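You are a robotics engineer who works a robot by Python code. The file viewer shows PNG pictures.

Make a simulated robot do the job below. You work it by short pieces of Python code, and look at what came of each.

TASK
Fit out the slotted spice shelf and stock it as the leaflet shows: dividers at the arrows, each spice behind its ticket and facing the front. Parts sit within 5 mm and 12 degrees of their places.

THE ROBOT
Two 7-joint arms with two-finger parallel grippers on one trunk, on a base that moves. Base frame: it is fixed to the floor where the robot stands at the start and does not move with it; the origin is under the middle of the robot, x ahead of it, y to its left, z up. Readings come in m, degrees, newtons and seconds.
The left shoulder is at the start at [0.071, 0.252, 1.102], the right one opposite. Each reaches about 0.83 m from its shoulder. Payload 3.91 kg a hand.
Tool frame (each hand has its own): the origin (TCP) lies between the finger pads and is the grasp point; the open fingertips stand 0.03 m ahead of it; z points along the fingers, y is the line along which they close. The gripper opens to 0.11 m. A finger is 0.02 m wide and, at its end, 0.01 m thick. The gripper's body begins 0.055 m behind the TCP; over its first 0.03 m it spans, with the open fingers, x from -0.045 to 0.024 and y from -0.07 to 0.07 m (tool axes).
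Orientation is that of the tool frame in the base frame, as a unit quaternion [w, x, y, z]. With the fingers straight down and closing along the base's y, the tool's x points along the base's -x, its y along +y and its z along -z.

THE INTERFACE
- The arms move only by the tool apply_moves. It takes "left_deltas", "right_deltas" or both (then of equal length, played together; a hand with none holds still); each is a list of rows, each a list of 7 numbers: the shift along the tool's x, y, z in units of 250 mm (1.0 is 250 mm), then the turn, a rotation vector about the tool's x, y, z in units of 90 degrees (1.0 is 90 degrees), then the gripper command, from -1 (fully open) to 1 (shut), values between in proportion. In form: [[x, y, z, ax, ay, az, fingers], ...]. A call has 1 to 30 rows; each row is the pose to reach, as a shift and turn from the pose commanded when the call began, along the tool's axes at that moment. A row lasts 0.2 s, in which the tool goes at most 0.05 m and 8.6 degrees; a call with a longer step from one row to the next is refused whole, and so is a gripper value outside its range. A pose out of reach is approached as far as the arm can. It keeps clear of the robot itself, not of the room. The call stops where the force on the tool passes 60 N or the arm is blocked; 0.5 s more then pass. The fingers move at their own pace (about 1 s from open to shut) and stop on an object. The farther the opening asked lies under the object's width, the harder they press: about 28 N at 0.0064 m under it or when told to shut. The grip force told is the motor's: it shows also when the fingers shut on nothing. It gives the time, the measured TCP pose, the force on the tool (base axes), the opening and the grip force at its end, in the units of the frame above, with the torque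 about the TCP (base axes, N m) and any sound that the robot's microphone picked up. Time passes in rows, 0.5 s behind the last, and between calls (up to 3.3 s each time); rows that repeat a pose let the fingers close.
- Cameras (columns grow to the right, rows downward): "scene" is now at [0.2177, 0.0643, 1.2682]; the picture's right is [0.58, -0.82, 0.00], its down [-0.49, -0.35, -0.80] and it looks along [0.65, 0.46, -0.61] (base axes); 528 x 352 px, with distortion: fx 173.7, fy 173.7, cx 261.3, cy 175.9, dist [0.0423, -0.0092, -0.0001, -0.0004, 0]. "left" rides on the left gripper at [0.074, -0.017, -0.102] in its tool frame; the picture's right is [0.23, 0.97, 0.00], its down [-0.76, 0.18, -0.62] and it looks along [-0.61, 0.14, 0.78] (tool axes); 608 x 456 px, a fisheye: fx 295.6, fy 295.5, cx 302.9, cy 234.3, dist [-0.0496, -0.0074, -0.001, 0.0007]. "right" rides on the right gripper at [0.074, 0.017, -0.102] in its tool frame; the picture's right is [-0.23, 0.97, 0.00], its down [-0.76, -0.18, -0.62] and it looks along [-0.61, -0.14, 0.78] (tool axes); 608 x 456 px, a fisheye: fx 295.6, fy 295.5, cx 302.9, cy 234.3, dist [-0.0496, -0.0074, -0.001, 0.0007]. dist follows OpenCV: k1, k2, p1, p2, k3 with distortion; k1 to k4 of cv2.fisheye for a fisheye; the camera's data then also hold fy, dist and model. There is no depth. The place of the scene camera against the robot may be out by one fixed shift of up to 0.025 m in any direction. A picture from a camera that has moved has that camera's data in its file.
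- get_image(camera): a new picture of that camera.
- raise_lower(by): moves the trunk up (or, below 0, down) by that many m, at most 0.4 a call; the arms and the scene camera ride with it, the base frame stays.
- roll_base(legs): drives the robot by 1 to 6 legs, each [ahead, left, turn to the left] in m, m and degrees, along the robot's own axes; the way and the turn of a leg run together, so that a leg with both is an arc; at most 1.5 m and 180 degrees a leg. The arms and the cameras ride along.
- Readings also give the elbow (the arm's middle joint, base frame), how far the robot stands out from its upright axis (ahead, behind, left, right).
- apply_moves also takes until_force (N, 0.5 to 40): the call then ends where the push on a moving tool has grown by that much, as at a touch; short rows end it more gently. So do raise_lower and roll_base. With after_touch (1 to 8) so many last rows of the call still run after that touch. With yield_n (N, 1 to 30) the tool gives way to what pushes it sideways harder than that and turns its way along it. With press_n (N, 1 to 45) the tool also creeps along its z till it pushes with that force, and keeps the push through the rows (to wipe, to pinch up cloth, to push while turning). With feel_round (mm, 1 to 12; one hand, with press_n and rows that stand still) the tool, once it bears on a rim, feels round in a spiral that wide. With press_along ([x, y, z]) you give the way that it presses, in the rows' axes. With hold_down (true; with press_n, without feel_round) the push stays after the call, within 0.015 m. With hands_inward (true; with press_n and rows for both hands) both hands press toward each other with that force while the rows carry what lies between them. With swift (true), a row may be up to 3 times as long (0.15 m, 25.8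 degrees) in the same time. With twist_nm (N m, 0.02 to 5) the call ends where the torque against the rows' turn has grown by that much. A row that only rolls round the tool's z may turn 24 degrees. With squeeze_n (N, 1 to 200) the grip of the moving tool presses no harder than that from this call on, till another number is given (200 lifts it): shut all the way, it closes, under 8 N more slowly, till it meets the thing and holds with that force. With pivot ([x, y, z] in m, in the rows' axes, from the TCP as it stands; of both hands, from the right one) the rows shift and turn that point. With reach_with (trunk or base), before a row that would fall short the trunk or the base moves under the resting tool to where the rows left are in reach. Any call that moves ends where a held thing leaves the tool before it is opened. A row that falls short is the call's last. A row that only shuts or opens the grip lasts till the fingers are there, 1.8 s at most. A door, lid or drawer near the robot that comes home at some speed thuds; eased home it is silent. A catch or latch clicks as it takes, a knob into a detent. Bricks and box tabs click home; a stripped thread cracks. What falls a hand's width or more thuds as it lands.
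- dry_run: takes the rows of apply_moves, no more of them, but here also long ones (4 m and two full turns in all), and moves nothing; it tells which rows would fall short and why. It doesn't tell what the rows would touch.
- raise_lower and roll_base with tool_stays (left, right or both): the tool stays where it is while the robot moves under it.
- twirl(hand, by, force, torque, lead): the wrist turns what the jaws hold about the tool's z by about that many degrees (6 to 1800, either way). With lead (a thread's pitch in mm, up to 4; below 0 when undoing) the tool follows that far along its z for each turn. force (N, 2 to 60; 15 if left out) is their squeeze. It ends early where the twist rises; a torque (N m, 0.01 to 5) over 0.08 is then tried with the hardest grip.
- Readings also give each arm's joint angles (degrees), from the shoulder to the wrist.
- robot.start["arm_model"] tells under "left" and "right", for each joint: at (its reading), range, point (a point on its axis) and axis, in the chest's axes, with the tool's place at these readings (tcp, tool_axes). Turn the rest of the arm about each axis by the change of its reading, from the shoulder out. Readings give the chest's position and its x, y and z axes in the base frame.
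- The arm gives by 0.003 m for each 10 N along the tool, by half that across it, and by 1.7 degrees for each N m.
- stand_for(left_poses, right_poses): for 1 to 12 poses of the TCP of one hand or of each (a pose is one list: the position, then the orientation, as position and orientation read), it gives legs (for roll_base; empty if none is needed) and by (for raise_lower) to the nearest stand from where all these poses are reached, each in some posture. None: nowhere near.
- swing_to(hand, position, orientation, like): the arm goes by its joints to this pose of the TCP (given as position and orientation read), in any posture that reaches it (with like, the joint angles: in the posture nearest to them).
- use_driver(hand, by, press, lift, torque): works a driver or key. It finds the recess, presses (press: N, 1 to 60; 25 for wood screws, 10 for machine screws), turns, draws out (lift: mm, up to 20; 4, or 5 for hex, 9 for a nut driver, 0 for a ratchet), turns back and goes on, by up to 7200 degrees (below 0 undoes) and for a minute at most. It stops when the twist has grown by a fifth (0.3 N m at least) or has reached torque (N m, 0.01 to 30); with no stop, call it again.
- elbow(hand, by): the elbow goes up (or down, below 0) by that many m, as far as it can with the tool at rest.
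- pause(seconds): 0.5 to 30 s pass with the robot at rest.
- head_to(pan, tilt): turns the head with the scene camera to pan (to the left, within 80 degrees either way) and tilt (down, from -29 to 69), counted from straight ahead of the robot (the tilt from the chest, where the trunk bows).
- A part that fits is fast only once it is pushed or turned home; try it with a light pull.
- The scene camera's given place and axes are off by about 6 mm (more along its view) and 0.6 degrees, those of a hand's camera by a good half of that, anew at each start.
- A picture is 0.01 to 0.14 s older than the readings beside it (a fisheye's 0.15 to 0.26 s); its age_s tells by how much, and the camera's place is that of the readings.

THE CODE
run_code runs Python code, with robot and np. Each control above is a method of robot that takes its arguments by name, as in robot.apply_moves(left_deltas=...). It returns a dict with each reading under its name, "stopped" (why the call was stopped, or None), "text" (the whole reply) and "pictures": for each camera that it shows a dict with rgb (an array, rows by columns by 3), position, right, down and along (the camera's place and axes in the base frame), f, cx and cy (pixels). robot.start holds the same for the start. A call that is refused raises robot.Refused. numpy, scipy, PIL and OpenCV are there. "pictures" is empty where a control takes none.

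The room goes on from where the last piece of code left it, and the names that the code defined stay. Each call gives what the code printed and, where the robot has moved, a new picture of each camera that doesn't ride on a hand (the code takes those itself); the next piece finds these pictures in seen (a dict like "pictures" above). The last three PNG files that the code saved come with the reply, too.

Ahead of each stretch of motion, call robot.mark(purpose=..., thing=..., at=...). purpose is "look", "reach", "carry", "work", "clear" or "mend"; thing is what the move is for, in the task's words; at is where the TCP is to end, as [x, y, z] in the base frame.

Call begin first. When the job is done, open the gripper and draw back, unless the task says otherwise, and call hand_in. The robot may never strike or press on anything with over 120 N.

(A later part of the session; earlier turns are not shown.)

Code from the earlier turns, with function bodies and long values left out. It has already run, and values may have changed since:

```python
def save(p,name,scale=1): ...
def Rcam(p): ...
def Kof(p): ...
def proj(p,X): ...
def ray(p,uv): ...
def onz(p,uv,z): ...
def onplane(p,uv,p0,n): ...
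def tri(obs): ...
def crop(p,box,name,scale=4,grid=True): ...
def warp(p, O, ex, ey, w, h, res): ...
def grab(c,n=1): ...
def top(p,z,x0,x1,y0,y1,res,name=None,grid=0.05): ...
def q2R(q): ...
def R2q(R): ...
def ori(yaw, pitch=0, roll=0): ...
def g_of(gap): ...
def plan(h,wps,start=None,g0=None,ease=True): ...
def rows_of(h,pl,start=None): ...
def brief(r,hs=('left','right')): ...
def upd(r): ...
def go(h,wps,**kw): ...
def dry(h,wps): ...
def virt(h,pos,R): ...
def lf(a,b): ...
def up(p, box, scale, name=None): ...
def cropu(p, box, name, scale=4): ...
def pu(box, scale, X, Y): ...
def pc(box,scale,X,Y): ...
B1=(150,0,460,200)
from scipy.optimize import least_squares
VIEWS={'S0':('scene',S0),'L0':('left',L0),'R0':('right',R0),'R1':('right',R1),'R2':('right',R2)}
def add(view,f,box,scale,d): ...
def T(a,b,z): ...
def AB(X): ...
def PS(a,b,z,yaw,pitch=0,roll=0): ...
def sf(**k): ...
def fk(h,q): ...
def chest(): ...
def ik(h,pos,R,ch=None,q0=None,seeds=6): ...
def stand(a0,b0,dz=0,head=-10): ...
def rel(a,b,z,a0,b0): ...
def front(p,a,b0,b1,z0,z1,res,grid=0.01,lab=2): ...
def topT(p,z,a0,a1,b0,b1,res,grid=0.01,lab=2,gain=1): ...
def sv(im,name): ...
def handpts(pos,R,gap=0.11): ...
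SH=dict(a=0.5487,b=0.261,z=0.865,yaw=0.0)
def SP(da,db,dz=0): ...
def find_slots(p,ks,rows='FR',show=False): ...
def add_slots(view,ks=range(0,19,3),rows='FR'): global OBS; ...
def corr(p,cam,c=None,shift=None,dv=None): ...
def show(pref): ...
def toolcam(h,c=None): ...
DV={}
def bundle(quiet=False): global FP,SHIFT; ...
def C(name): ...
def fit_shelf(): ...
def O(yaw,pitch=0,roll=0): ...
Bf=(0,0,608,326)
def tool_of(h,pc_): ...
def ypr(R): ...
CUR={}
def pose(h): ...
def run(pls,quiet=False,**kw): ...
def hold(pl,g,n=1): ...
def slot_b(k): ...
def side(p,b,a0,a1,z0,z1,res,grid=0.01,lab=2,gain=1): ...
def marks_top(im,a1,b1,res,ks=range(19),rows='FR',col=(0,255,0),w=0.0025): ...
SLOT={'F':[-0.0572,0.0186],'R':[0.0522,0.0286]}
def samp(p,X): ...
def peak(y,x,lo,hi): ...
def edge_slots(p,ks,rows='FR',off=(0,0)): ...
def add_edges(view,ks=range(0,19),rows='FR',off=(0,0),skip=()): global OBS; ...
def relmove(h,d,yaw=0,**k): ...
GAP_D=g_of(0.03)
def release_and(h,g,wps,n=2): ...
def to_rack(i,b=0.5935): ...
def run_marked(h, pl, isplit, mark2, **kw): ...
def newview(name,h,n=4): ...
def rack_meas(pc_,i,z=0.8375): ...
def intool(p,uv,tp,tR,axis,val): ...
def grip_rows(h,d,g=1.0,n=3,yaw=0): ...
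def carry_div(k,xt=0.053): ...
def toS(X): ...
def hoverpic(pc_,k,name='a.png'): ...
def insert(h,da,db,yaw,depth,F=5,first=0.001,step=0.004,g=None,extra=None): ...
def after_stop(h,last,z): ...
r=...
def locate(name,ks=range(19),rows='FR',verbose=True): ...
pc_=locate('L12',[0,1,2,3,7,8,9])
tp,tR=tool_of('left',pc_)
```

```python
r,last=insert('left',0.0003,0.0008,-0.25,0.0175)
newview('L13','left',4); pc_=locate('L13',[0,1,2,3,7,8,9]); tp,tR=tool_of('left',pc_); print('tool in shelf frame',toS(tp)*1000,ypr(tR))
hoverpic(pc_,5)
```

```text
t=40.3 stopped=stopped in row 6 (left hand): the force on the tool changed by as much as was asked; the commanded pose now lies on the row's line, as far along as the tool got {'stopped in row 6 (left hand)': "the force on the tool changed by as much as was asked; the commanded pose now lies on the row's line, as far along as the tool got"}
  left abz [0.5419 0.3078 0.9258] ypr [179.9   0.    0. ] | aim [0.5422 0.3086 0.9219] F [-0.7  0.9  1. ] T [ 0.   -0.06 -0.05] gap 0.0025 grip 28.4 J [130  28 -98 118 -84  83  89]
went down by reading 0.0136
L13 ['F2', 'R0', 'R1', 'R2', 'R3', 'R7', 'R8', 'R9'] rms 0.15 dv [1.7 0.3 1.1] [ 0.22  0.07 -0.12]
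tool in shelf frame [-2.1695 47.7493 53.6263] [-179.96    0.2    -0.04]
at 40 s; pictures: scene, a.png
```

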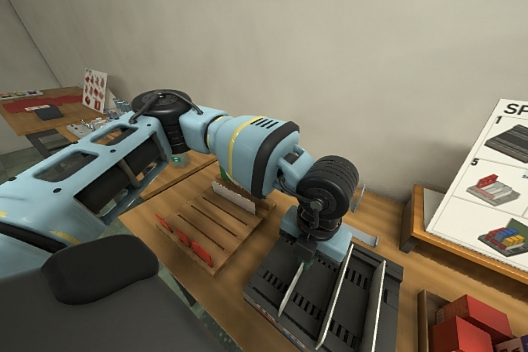

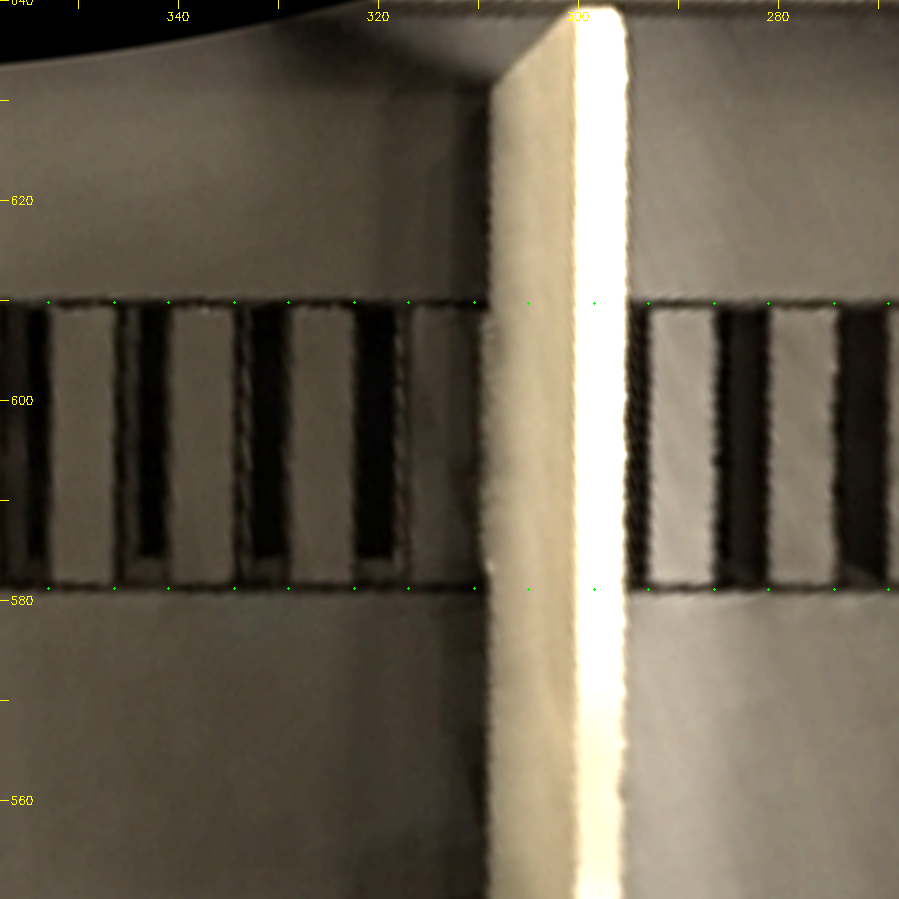

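```python
after_stop('left',last,SH['z']+0.0545)
TH=33; Rg=O(90,TH); zg=Rg.apply([0,0,1]); pg=T(0.6305,0.519,0.877)-0.027*zg; print(AB(pg))
p,R=pose('left')
wL=[dict(p=p+[0,0,0.07],v=0.035,blend=0.035),dict(p=pg-0.075*zg,R=Rg,blend=0.03),dict(p=pg,v=0.025)]
pl=release_and('left',GAP_D,wL)
# clearance of the housing to the sign's right edge along the way
hb=np.array([[x,y,z] for x in(-.025,.025) for y in(-.057,.057) for z in(-.055,-.1)])
print([np.round(max([X[1] for X in AB(q[0]+q[1].apply(hb)) if X[0]>0.67] or [0]),3) for q in pl])
print(robot.dry_run(left_deltas=rows_of('left',pl))['text'])
robot.mark(purpose='clear',thing='third divider',at=(p+[0,0,0.06]).tolist())
r=run_marked('left',pl,2,dict(purpose='reach',thing='fourth divider',at=pg.tolist()))
pc_=newview('L14','left'); tp,tR=tool_of('left',pc_); print(AB(tp),ypr(tR))
sv(topT(pc_,0.8375,0.54,0.72,0.44,0.62,0.0002,gain=1.4),'a.png'); up(VIEWS['L14'][1],(0,130,608,456),2.4,'b.png')
```

```text
[0.6305 0.5043 0.8996]
[np.int64(0), np.int64(0), np.int64(0), np.int64(0), np.int64(0), np.int64(0), np.int64(0), np.int64(0), np.int64(0), np.int64(0), np.int64(0), np.float64(0.382), np.float64(0.402), np.float64(0.426), np.float64(0.452), np.float64(0.463), np.float64(0.476), np.float64(0.489), np.float64(0.495)]
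every row is in reach
t=44.9 stopped=None {}
  left abz [0.6289 0.5042 0.8998] ypr [ 89.98 -33.24   0.37] | aim [0.6305 0.5043 0.8996] F [0.4 0.2 0.7] T [0.02 0.   0.01] gap 0.0299 grip 0.0 J [ 138   34 -122  105  -93   96  -23]
[0.63   0.5057 0.9019] [ 90.01 -33.17   0.33]
at 45 s; pictures: scene, a.png, b.png
```

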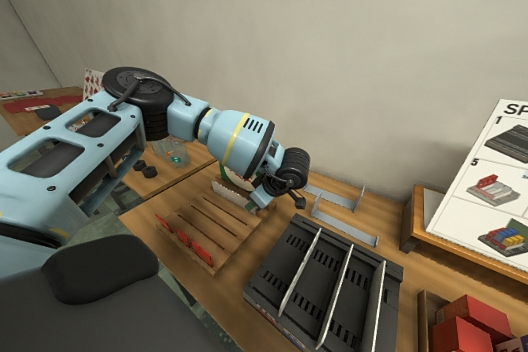

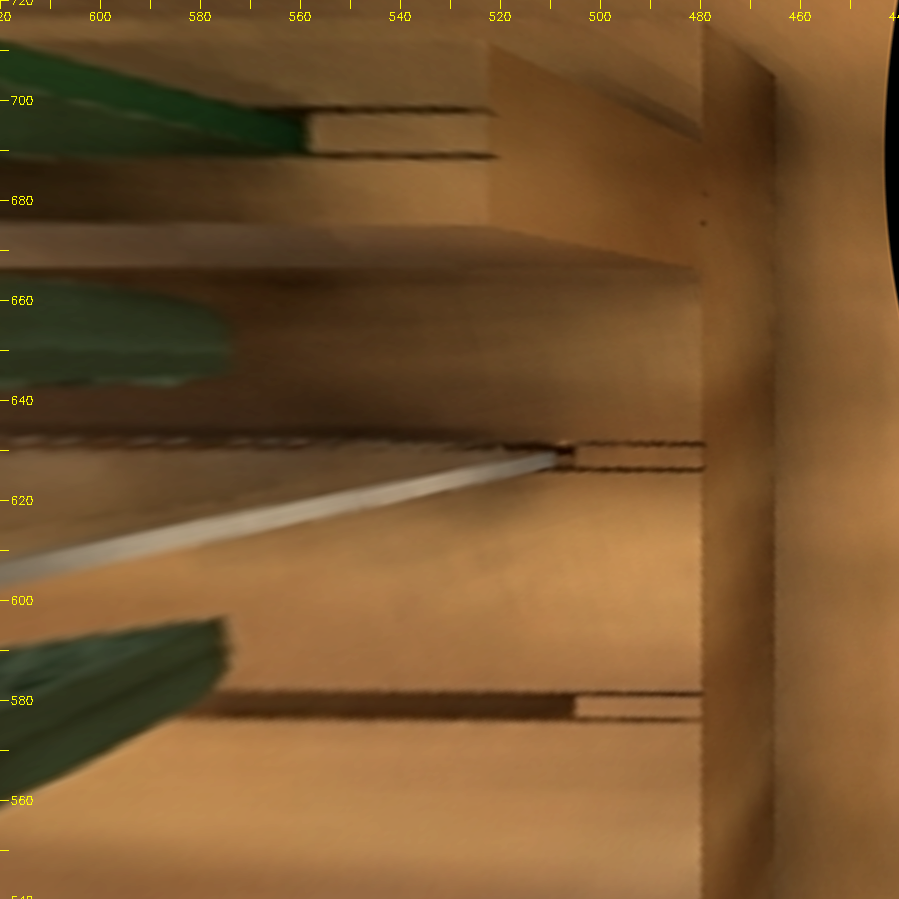

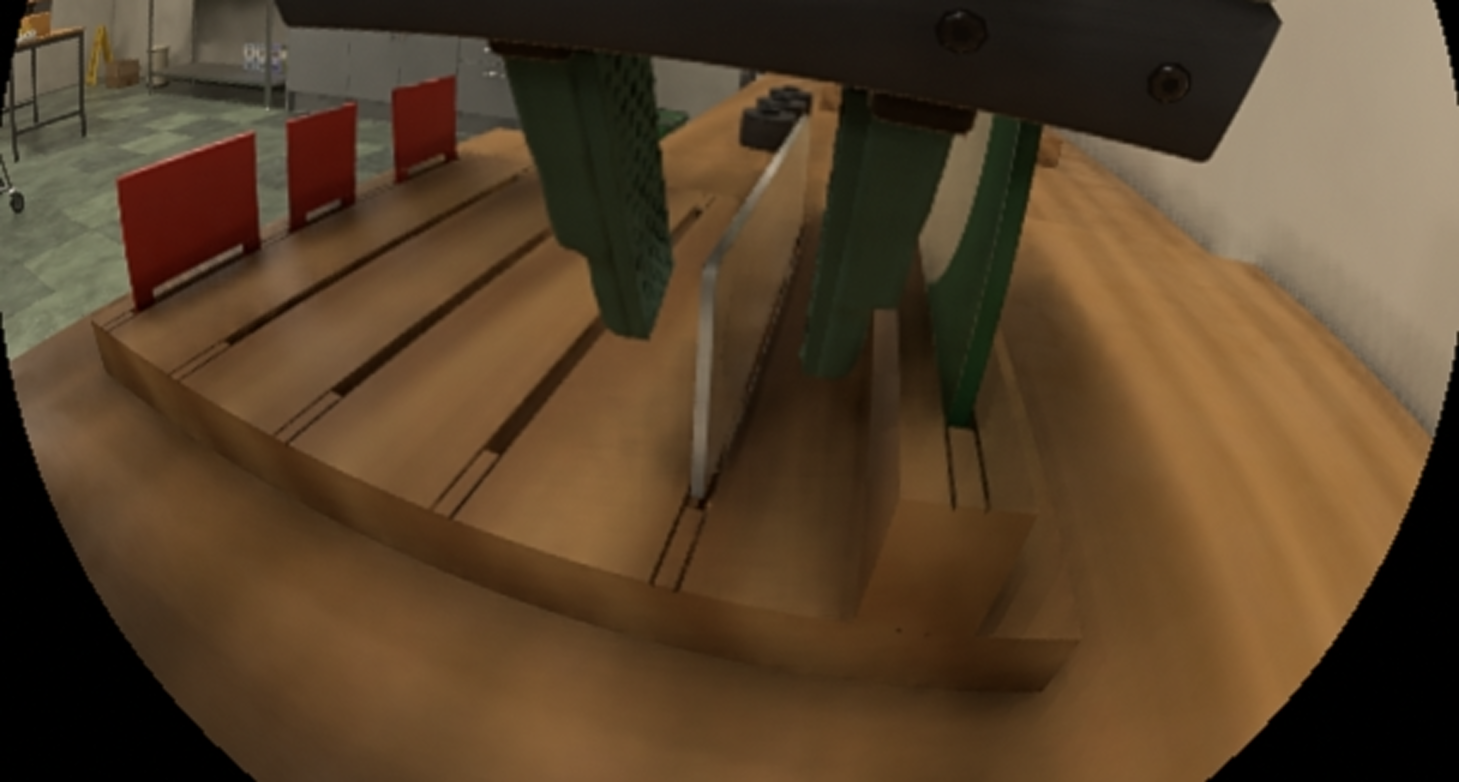

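```python
r=run({'left':grip_rows('left',(-0.0012,0,0))})
pc_=newview('L15','left'); up(VIEWS['L15'][1],(200,130,450,420),4,'a.png')
# tool relative to the plate: rear end at b=0.5045, underside of the plate at z=0.8405
p,R=pose('left'); dx=0.5045-0.5030; dz=0.899-0.8405
hov=SP(0.0522+0.035+dx,slot_b(1),dz+0.010+0.009)
wL=[dict(p=p+[0,0,0.085],v=0.025,blend=0.035),dict(p=hov+[0,0,0.04],R=O(180,TH),blend=0.025,w=7),dict(p=hov,v=0.02)]
d=dry('left',wL); print(AB(hov))
if 0.001<r['left_finger_gap']<0.004 and 'every' in d['text']:
    robot.mark(purpose='carry',thing='fourth divider',at=(hov-[0,0,0.019]).tolist())
    r=go('left',wL)
    newview('L16','left',6); up(VIEWS['L16'][1],(0,130,608,456),2.4,'b.png')
    newview('R16','right',8); sv(np.vstack([side(C('R16'),AB(SP(0,slot_b(k)))[1]-0.0015,0.42,0.66,0.89,0.96,0.0002,gain=1.5) for k in(1,5,11)]),'c.png')
```

```text
t=45.6 stopped=None {}
  left abz [0.6274 0.504  0.9012] ypr [ 89.95 -33.23   0.21] | aim [0.6293 0.5043 0.8996] F [0.8 1.1 0.4] T [-0.02 -0.02 -0.12] gap 0.0019 grip 28.2 J [ 138   34 -122  105  -93   96  -23]
18 rows: every row is in reach
[0.632  0.3556 0.9479]
t=49.6 stopped=None {}
  left abz [0.6297 0.3559 0.9504] ypr [-179.7   -33.01    0.  ] | aim [0.632  0.3556 0.9479] F [ 0.5  0.2 -0.5] T [-0.   -0.03  0.  ] gap 0.0019 grip 27.6 J [ 137   18 -119   74  -42   96   46]
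at 50 s; pictures: scene, a.png, b.png, c.png
```

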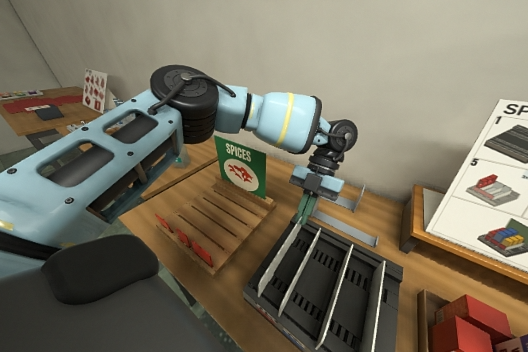

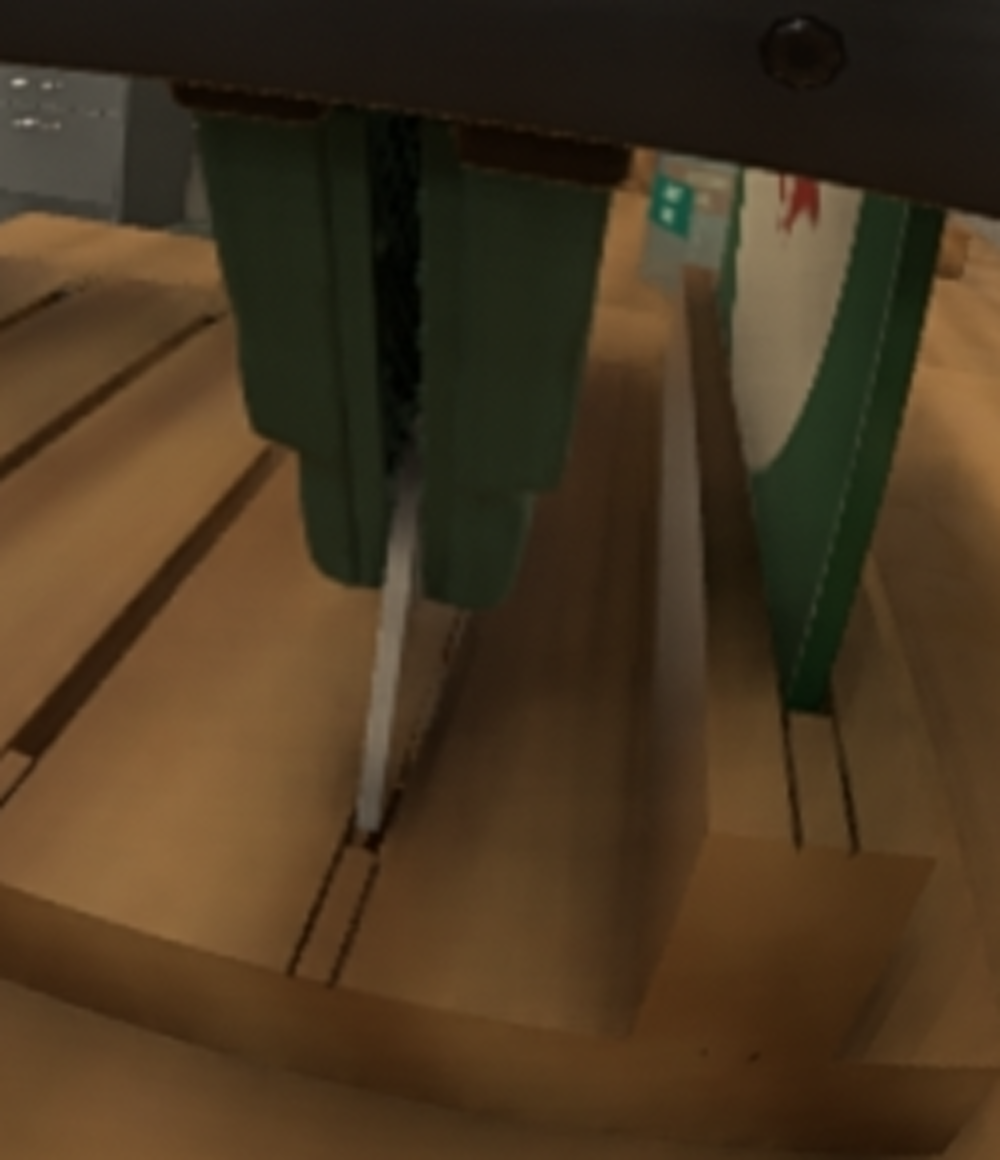

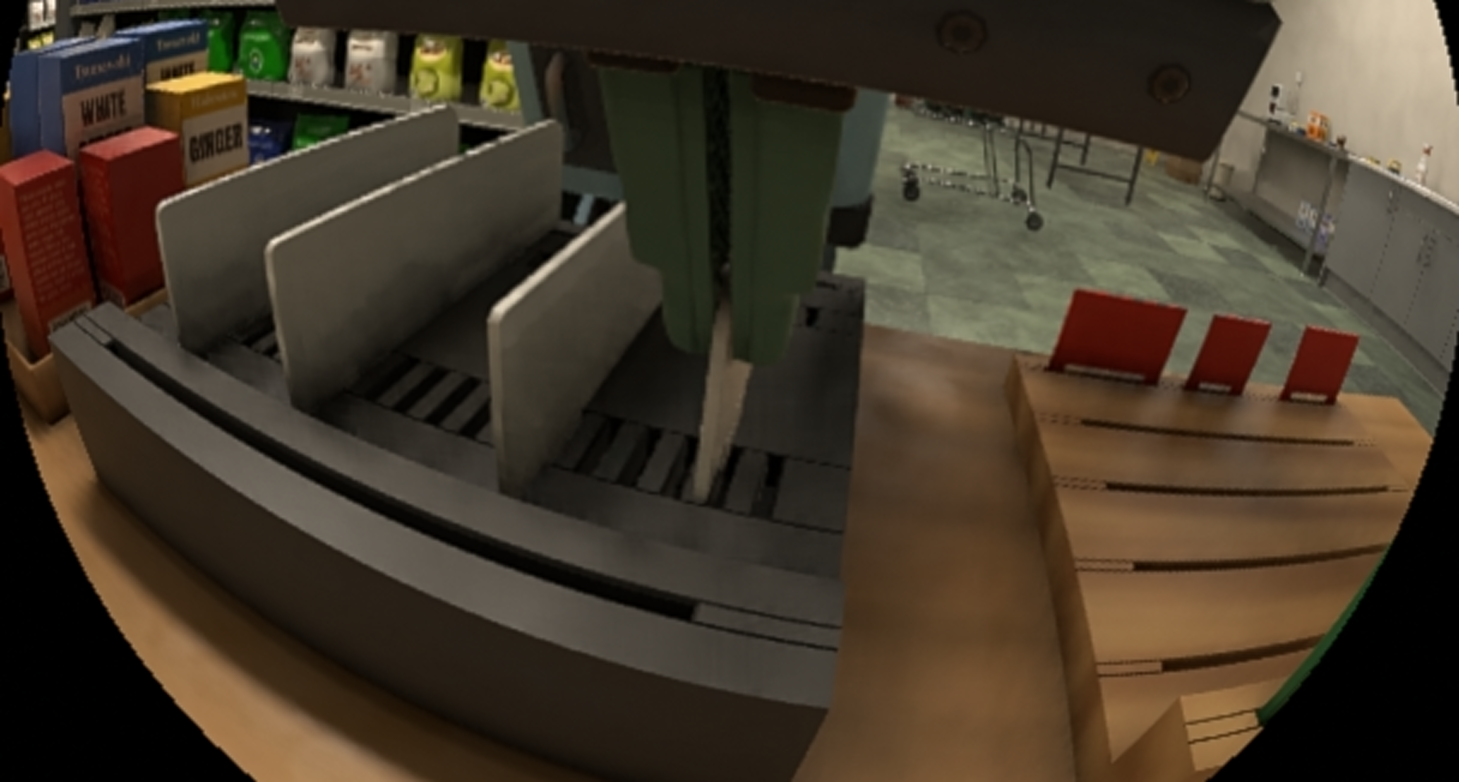

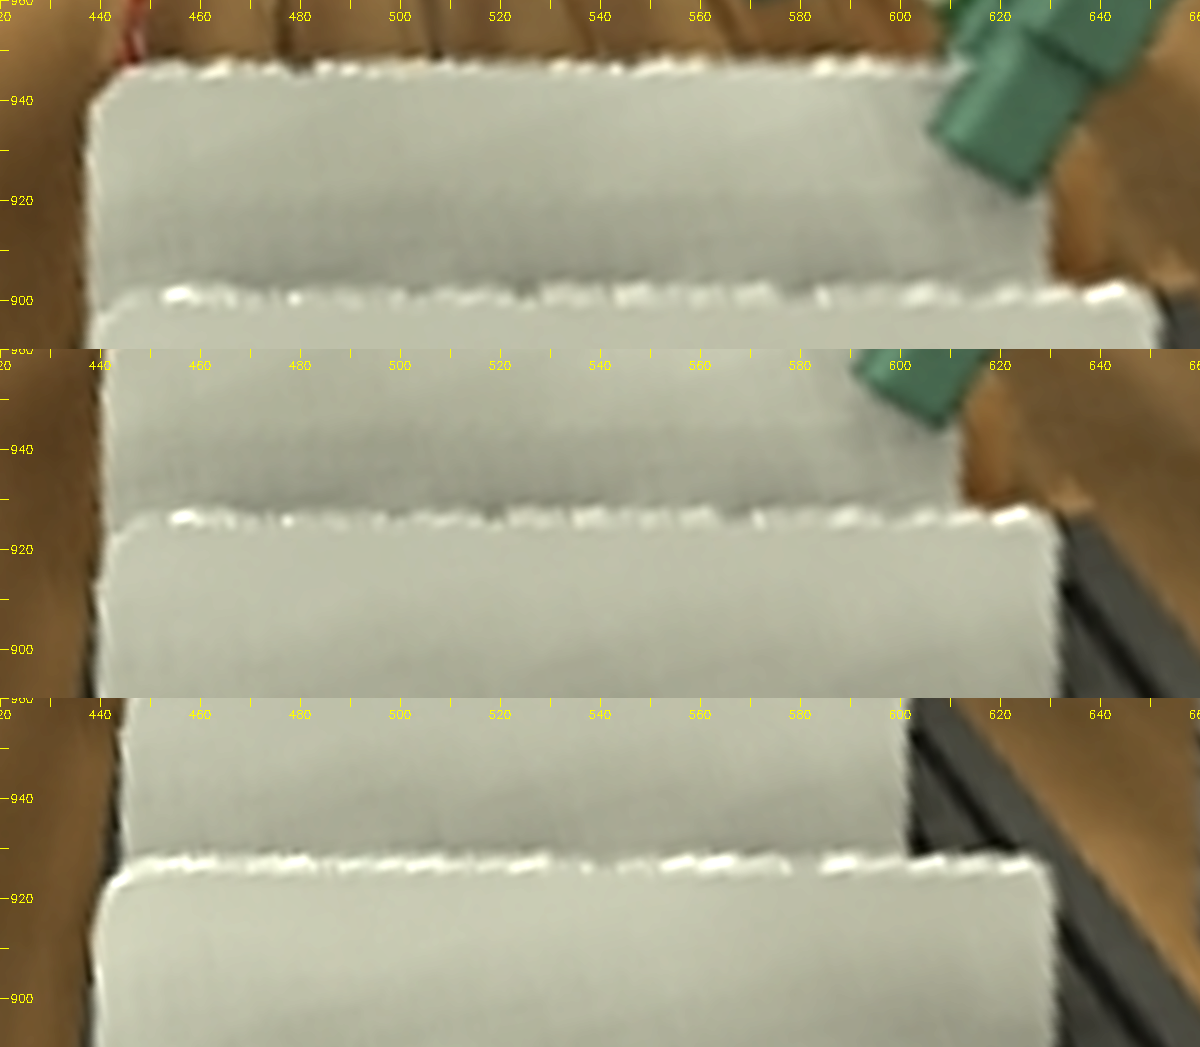

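```python
pc_=C('L16'); tp,tR=tool_of('left',pc_); print('tool in shelf frame (unrefined)',toS(tp)*1000,ypr(tR),'want b',slot_b(1))
sv(marks_top(topT(pc_,SH['z'],0.42,0.65,0.28,0.40,0.0002,gain=2.5),0.65,0.40,0.0002,w=0.0027),'a.png')
B14=(235,60,410,235); im=cropu(VIEWS['L16'][1],B14,'b.png',7); sv(np.clip(im*1.8,0,255).astype(np.uint8),'b.png')
```

```text
tool in shelf frame (unrefined) [85.4316 97.6282 79.5347] [-179.68  -33.16    0.06] want b 0.096
at 50 s; pictures: a.png, b.png
```

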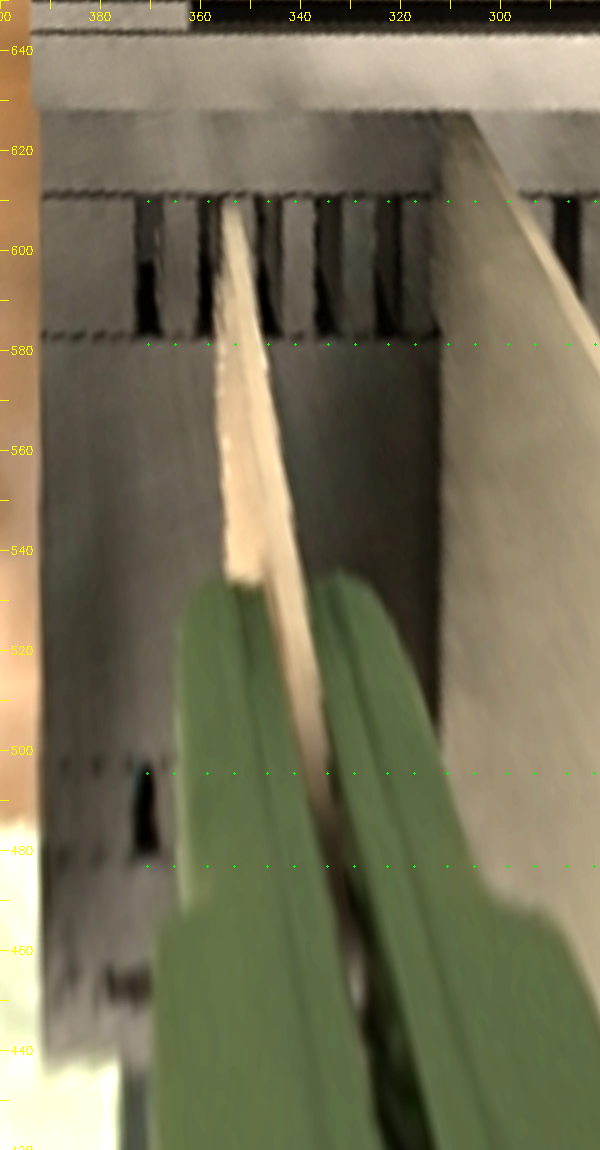

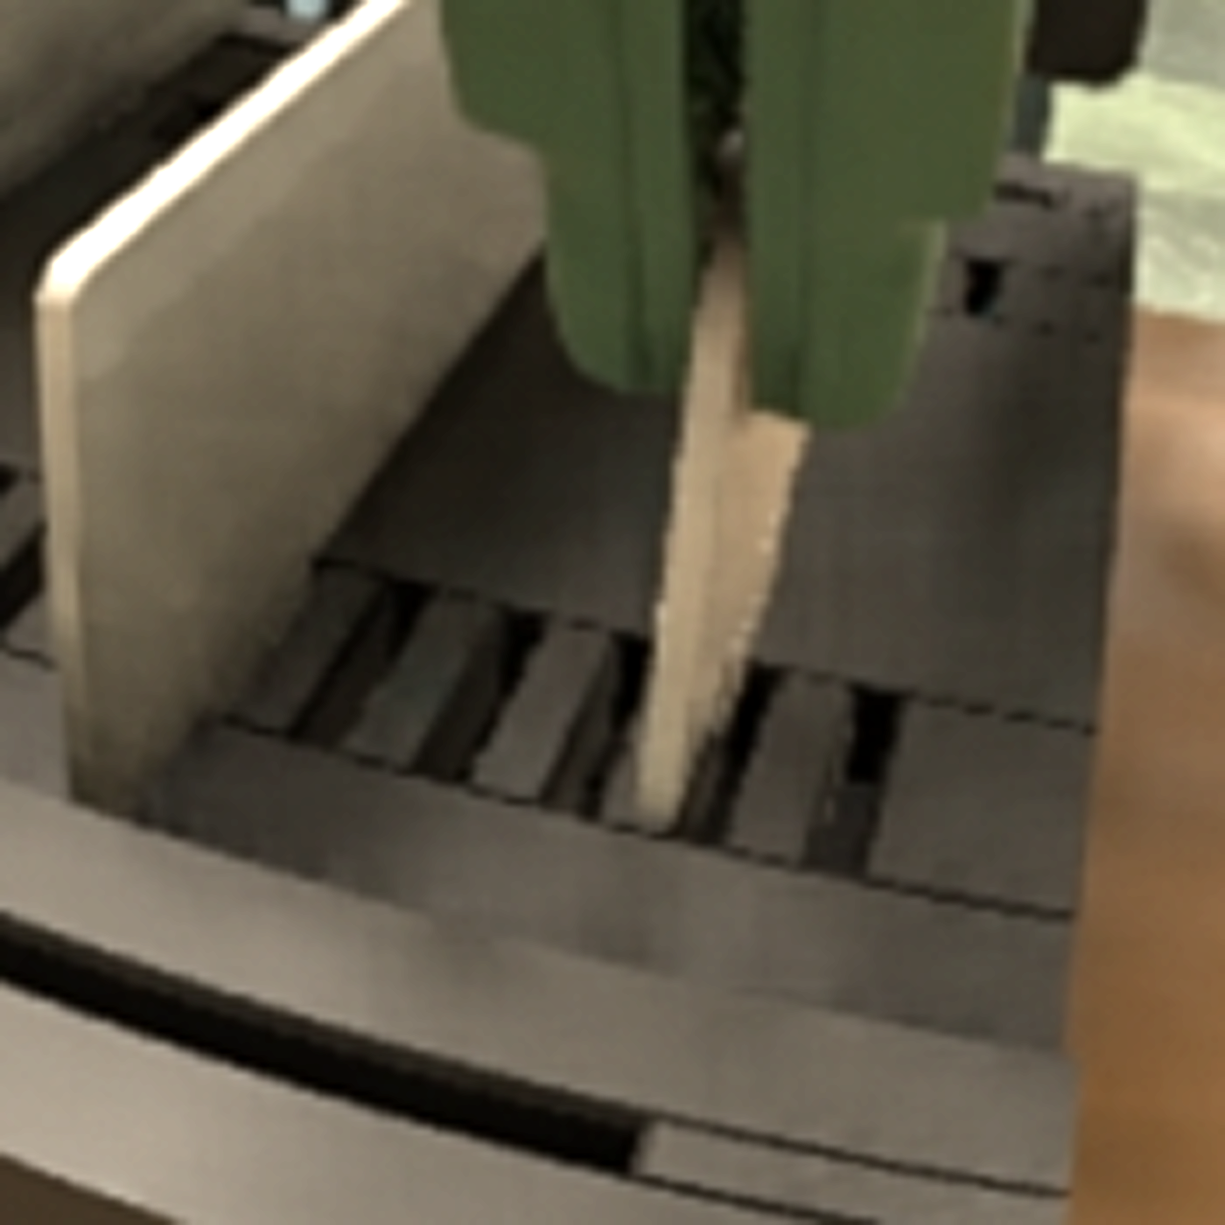

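```python
r,last=insert('left',0.0016,0.0009,-0.5,0.0225,F=4,first=0.003)
newview('L17','left',4); im=cropu(VIEWS['L17'][1],B14,'b.png',6); sv(np.clip(im*1.8,0,255).astype(np.uint8),'b.png')
newview('R17','right',8); sv(np.vstack([side(C('R17'),AB(SP(0,slot_b(k)))[1]-0.0015,0.42,0.66,0.89,0.96,0.0002,gain=1.5) for k in(1,5)]),'c.png')
```

```text
t=51.5 stopped=stopped in row 6 (left hand): the force on the tool changed by as much as was asked; the commanded pose now lies on the row's line, as far along as the tool got {'stopped in row 6 (left hand)': "the force on the tool changed by as much as was asked; the commanded pose now lies on the row's line, as far along as the tool got"}
  left abz [0.6305 0.3557 0.9327] ypr [179.56 -33.11   0.11] | aim [0.6336 0.3565 0.9254] F [0.7 0.7 0.2] T [ 0.    0.   -0.02] gap 0.0019 grip 28.3 J [ 135   18 -120   73  -44   95   45]
went down by reading 0.0152
at 51 s; pictures: scene, b.png, c.png
```

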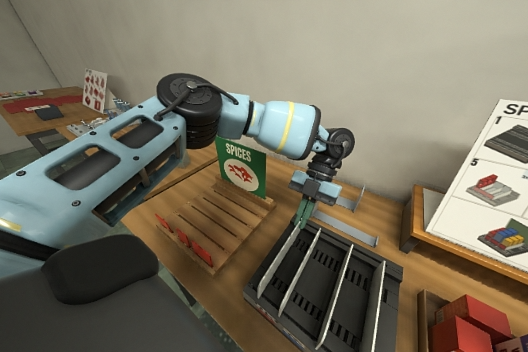

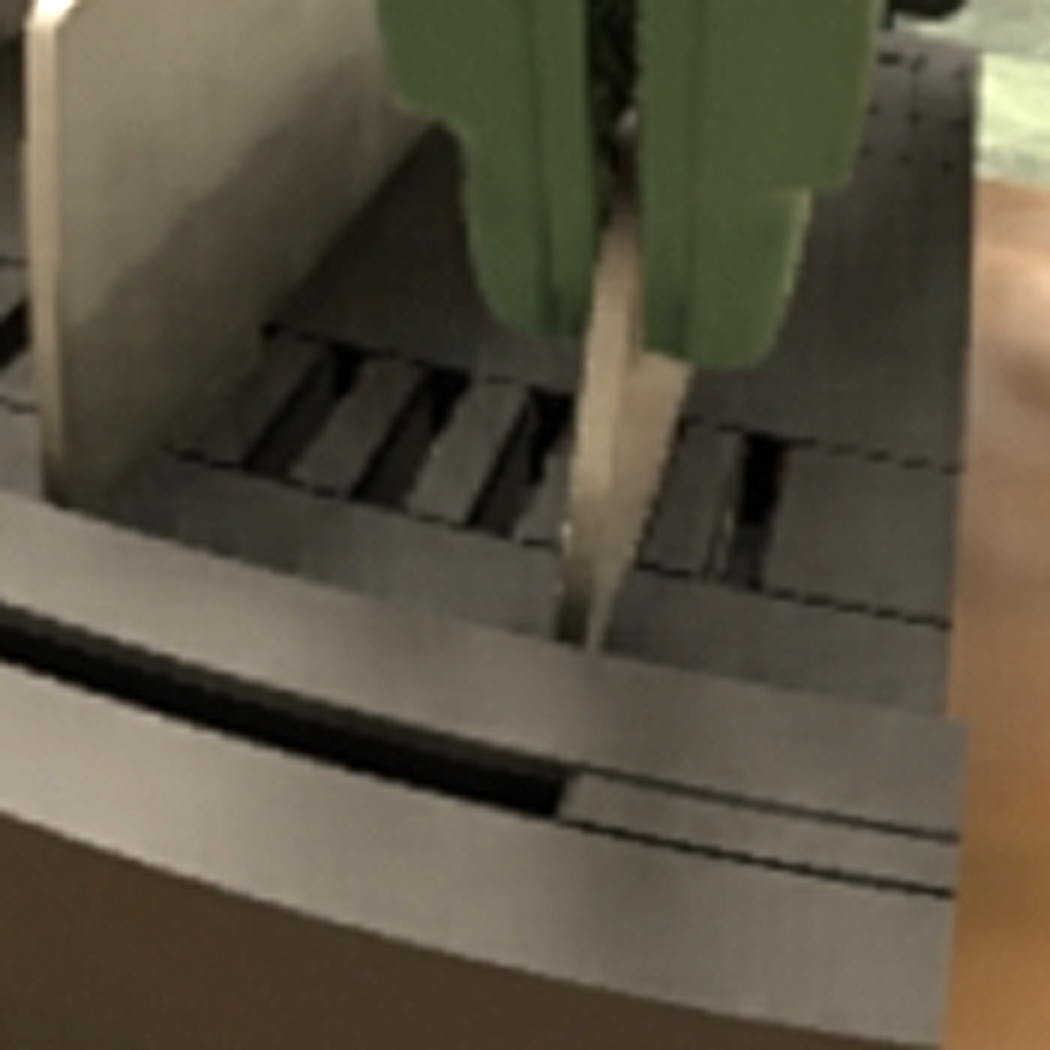

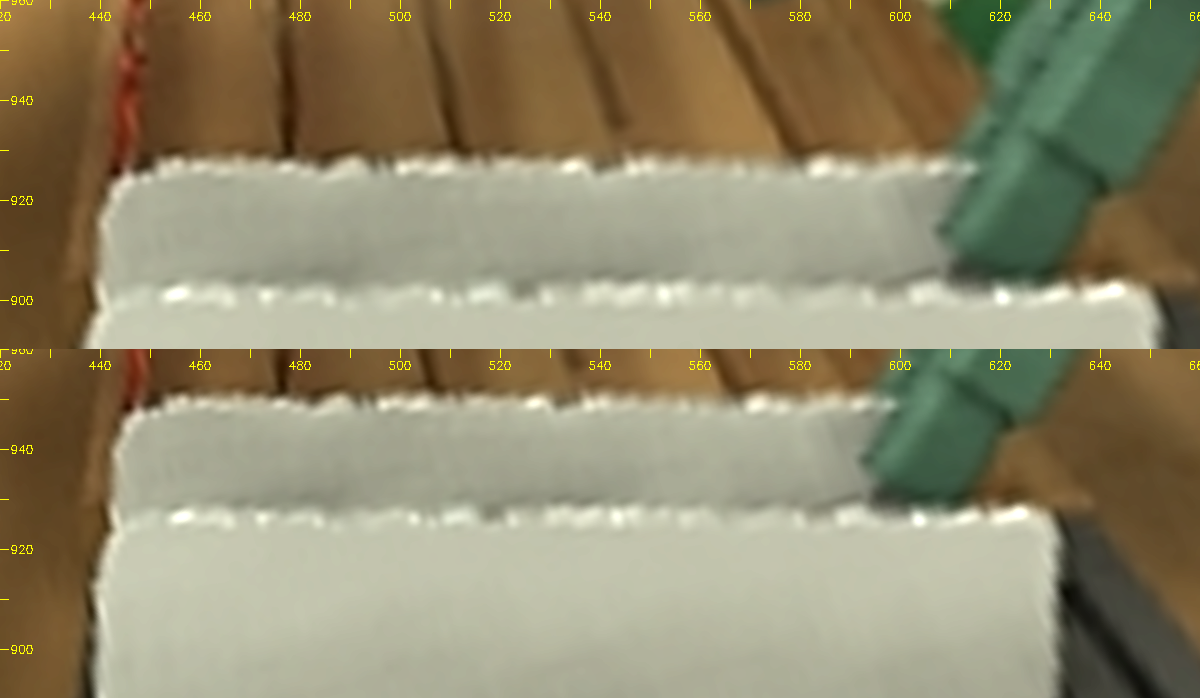

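```python
ZT=0.822
sv(np.vstack([topT(C('L2'),ZT+0.002,0.72,0.93,0.14,0.47,0.0003),topT(C('R4'),ZT+0.002,0.72,0.93,0.14,0.47,0.0003)]),'a.png')
sv(np.hstack([topT(C('R1'),ZT+0.002,0.44,0.74,-0.34,-0.2,0.0003),topT(C('L0'),ZT+0.002,0.44,0.74,-0.34,-0.2,0.0003)]),'b.png')
for nm,(a_,b_) in {'topL':((1268,72),None),'topR':((1389,56),None)}.items(): print(nm,AB(onz(C('R1'),[pu(B1,5,*a_)],0.9015)))
print('bottom',AB(onz(C('R1'),[pu(B1,5,1229,221),pu(B1,5,1331,204),pu(B1,5,1403,674)],ZT)))
print('R2 top',AB(onz(C('R2'),[pu(Bf,2.4,1215,685)],0.9015)))
```

```text
topL [[ 0.6725 -0.28    0.9015]]
topR [[ 0.6694 -0.3236  0.9015]]
bottom [[ 0.669  -0.2815  0.822 ]
 [ 0.6667 -0.322   0.822 ]
 [ 0.4859 -0.2859  0.822 ]]
R2 top [[ 0.6741 -0.3235  0.9015]]
at 51 s; pictures: a.png, b.png
```

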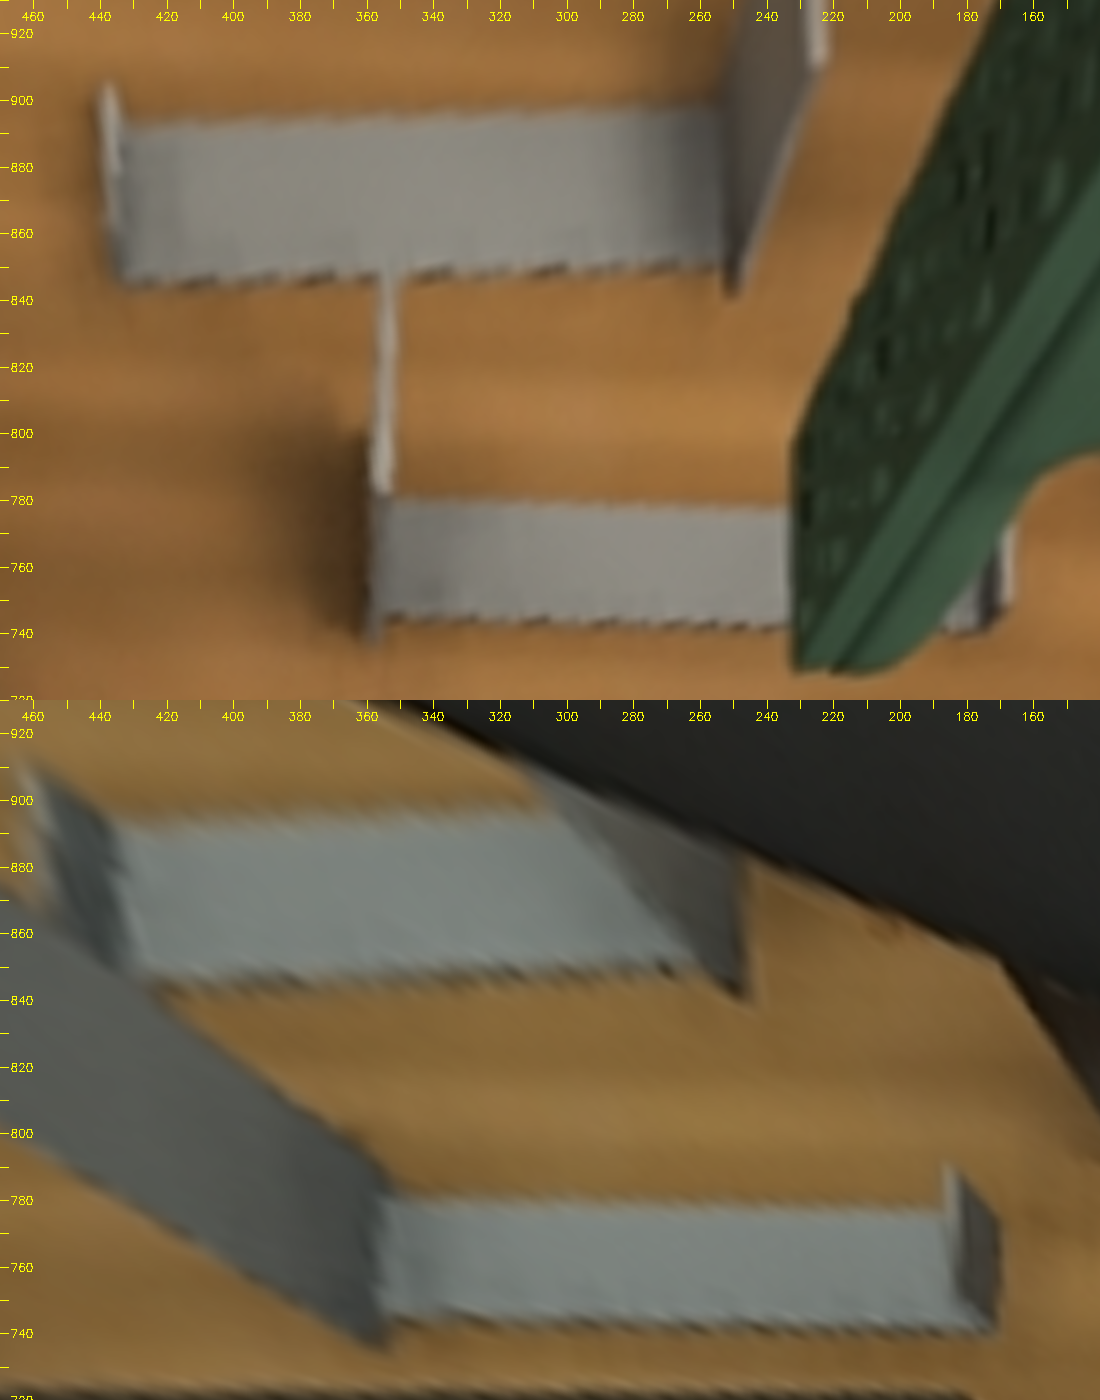

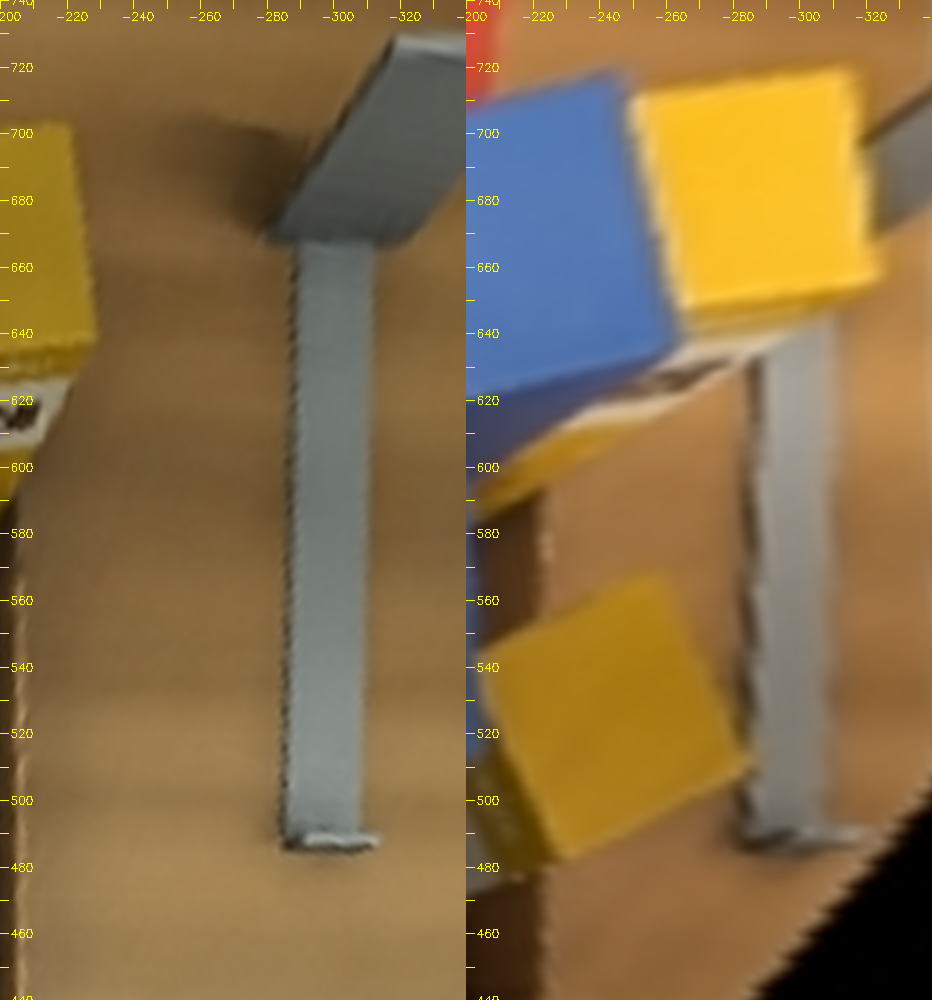

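```python
after_stop('left',last,0.9285)
p,R=pose('left'); pg=T(0.7635,0.3585,0.899)
wL=[dict(p=T(0.69,0.357,0.962),R=O(179,18),v=0.035,blend=0.03),dict(p=pg+[0,0,0.04],R=O(178.6,0),blend=0.025),dict(p=pg,v=0.025)]
pl=release_and('left',GAP_D,wL); print(robot.dry_run(left_deltas=rows_of('left',pl))['text'])
robot.mark(purpose='clear',thing='fourth divider',at=T(0.69,0.357,0.962).tolist())
r=run_marked('left',pl,2,dict(purpose='reach',thing='slide for the ginger lane',at=pg.tolist()))
pc_=newview('L18','left'); tp,tR=tool_of('left',pc_); print(AB(tp),ypr(tR))
sv(topT(pc_,ZT+0.002,0.66,0.88,0.15,0.45,0.0003),'a.png'); up(VIEWS['L18'][1],(0,130,608,456),2.4,'b.png')
```

```text
every row is in reach
t=54.2 stopped=None {}
  left abz [0.761  0.3593 0.9031] ypr [178.86  -0.34   0.03] | aim [0.7635 0.3585 0.899 ] F [ 0.1 -0.3  0.3] T [-0.02  0.02 -0.01] gap 0.0296 grip 0.1 J [ 134   14 -121   64  -64   73   41]
[0.761  0.3607 0.9038] [178.8   -0.24   0.04]
at 54 s; pictures: scene, a.png, b.png
```

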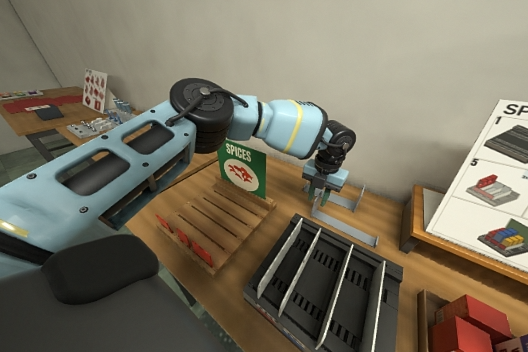

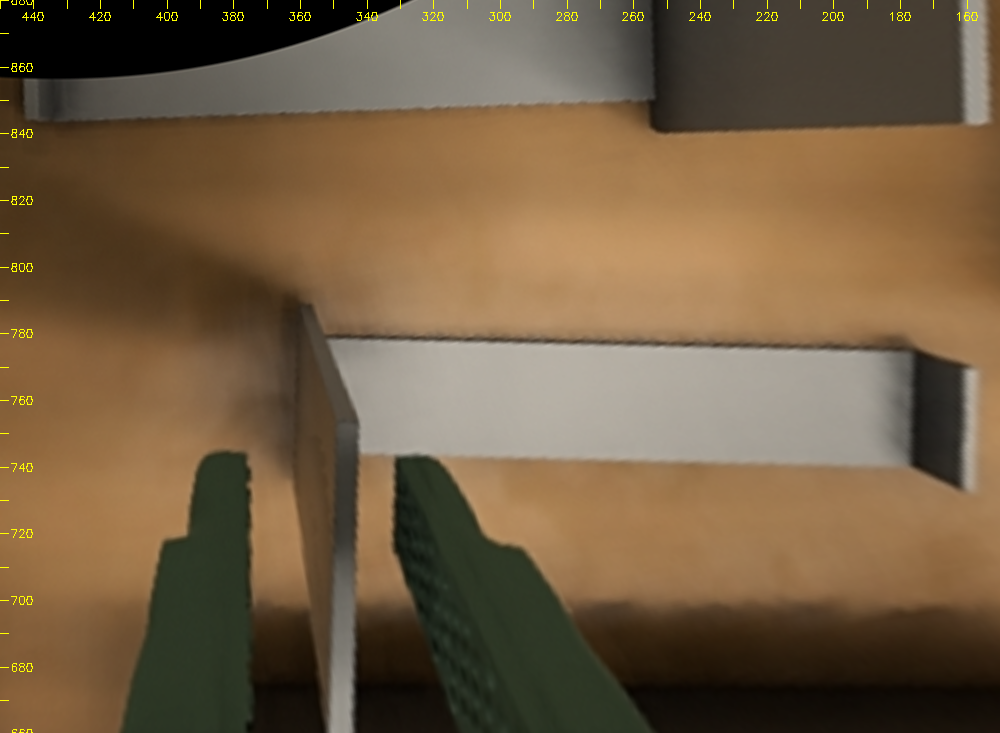

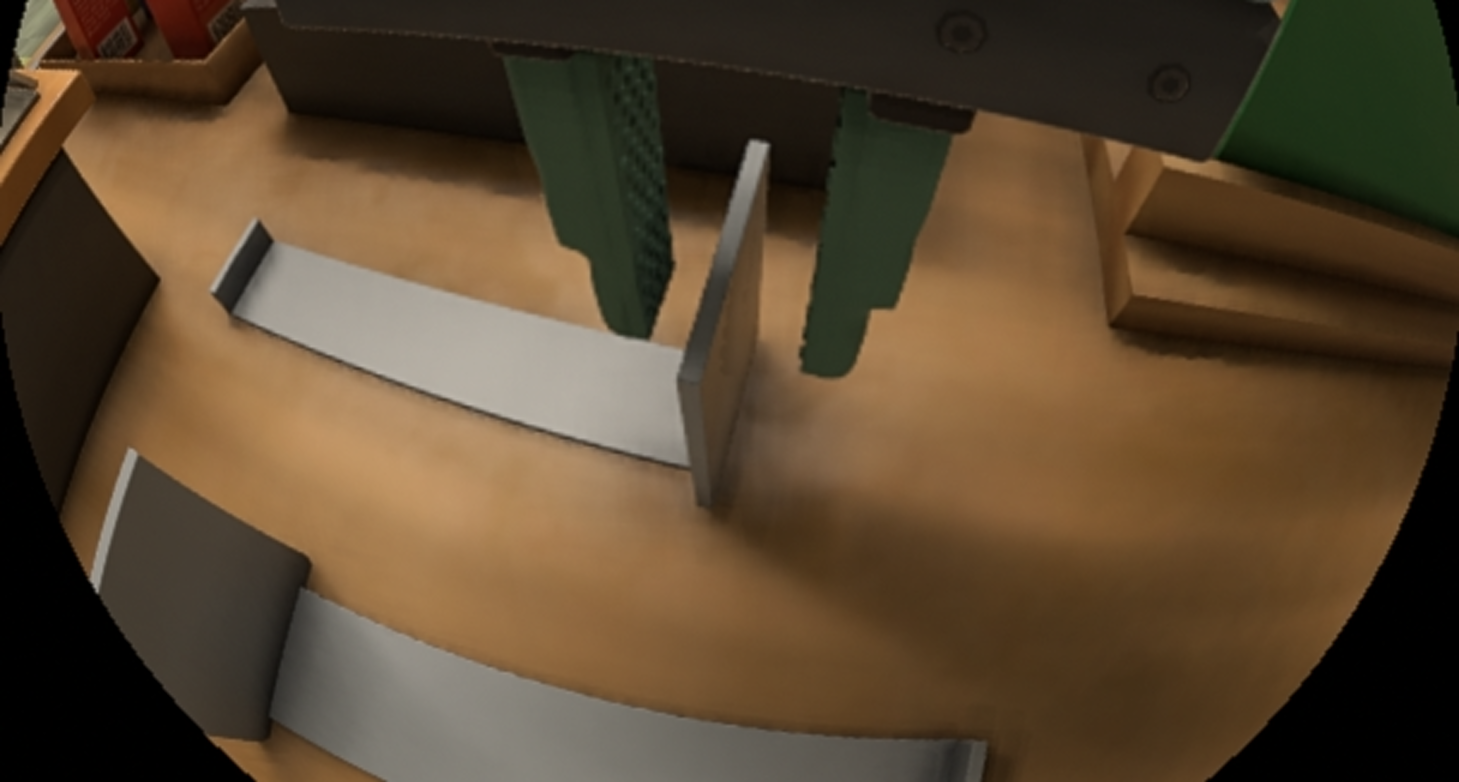

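```python
CUR['left']=(tp,tR)
r=run({'left':grip_rows('left',(0.001,-0.0013,0),yaw=-0.2)})
pc_=newview('L19','left'); tp,tR=tool_of('left',pc_); print(AB(tp),ypr(tR))
LANE={'red':(slot_b(1)+slot_b(5))/2,'blue':(slot_b(5)+slot_b(11))/2,'yellow':(slot_b(11)+slot_b(16))/2}; print(LANE)
PAD_A=0.069
p,R=pose('left'); hov=SP(PAD_A,LANE['yellow'],0.055+0.006+0.081)
wL=[dict(p=p+[0,0,0.128],v=0.035,blend=0.03),dict(p=hov+[0,0,0.018],R=O(90),blend=0.015),dict(p=hov,v=0.02)]
d=dry('left',wL)
if 0.001<r['left_finger_gap']<0.006 and 'every' in d['text']:
    robot.mark(purpose='carry',thing='slide for the ginger lane',at=SP(PAD_A,LANE['yellow'],0.081).tolist())
    r=go('left',wL)
    pc_=newview('L20','left',6); up(VIEWS['L20'][1],(0,130,608,456),2.4,'b.png')
    tp,tR=tool_of('left',pc_); print('tool in shelf frame (unrefined)',toS(tp)*1000,ypr(tR))
    sv(topT(pc_,SH['z']+0.055,0.41,0.68,0.12,0.40,0.00025,gain=1.3),'a.png')
```

```text
t=54.9 stopped=None {}
  left abz [0.7642 0.3592 0.9036] ypr [178.86  -0.23   0.02] | aim [0.762  0.3594 0.9038] F [0.4 0.9 1. ] T [ 0.01 -0.04 -0.02] gap 0.0032 grip 27.5 J [ 134   14 -121   63  -64   73   40]
[0.7641 0.3609 0.9038] [178.88  -0.17   0.04]
{'red': 0.07200000000000001, 'blue': 0.011999999999999997, 'yellow': -0.054000000000000006}
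16 rows: every row is in reach
t=58.5 stopped=None {}
  left abz [0.6123 0.2017 1.0102] ypr [89.93 -0.25 -0.06] | aim [0.6121 0.2057 1.0124] F [ 0.5 -0.1  0.2] T [ 0.   -0.02  0.02] gap 0.003 grip 28.1 J [ 144    7 -104   87  -66   82  -14]
tool in shelf frame (unrefined) [ 69.547  -55.6054 138.1507] [90.05 -0.17  0.07]
at 58 s; pictures: scene, b.png, a.png
```

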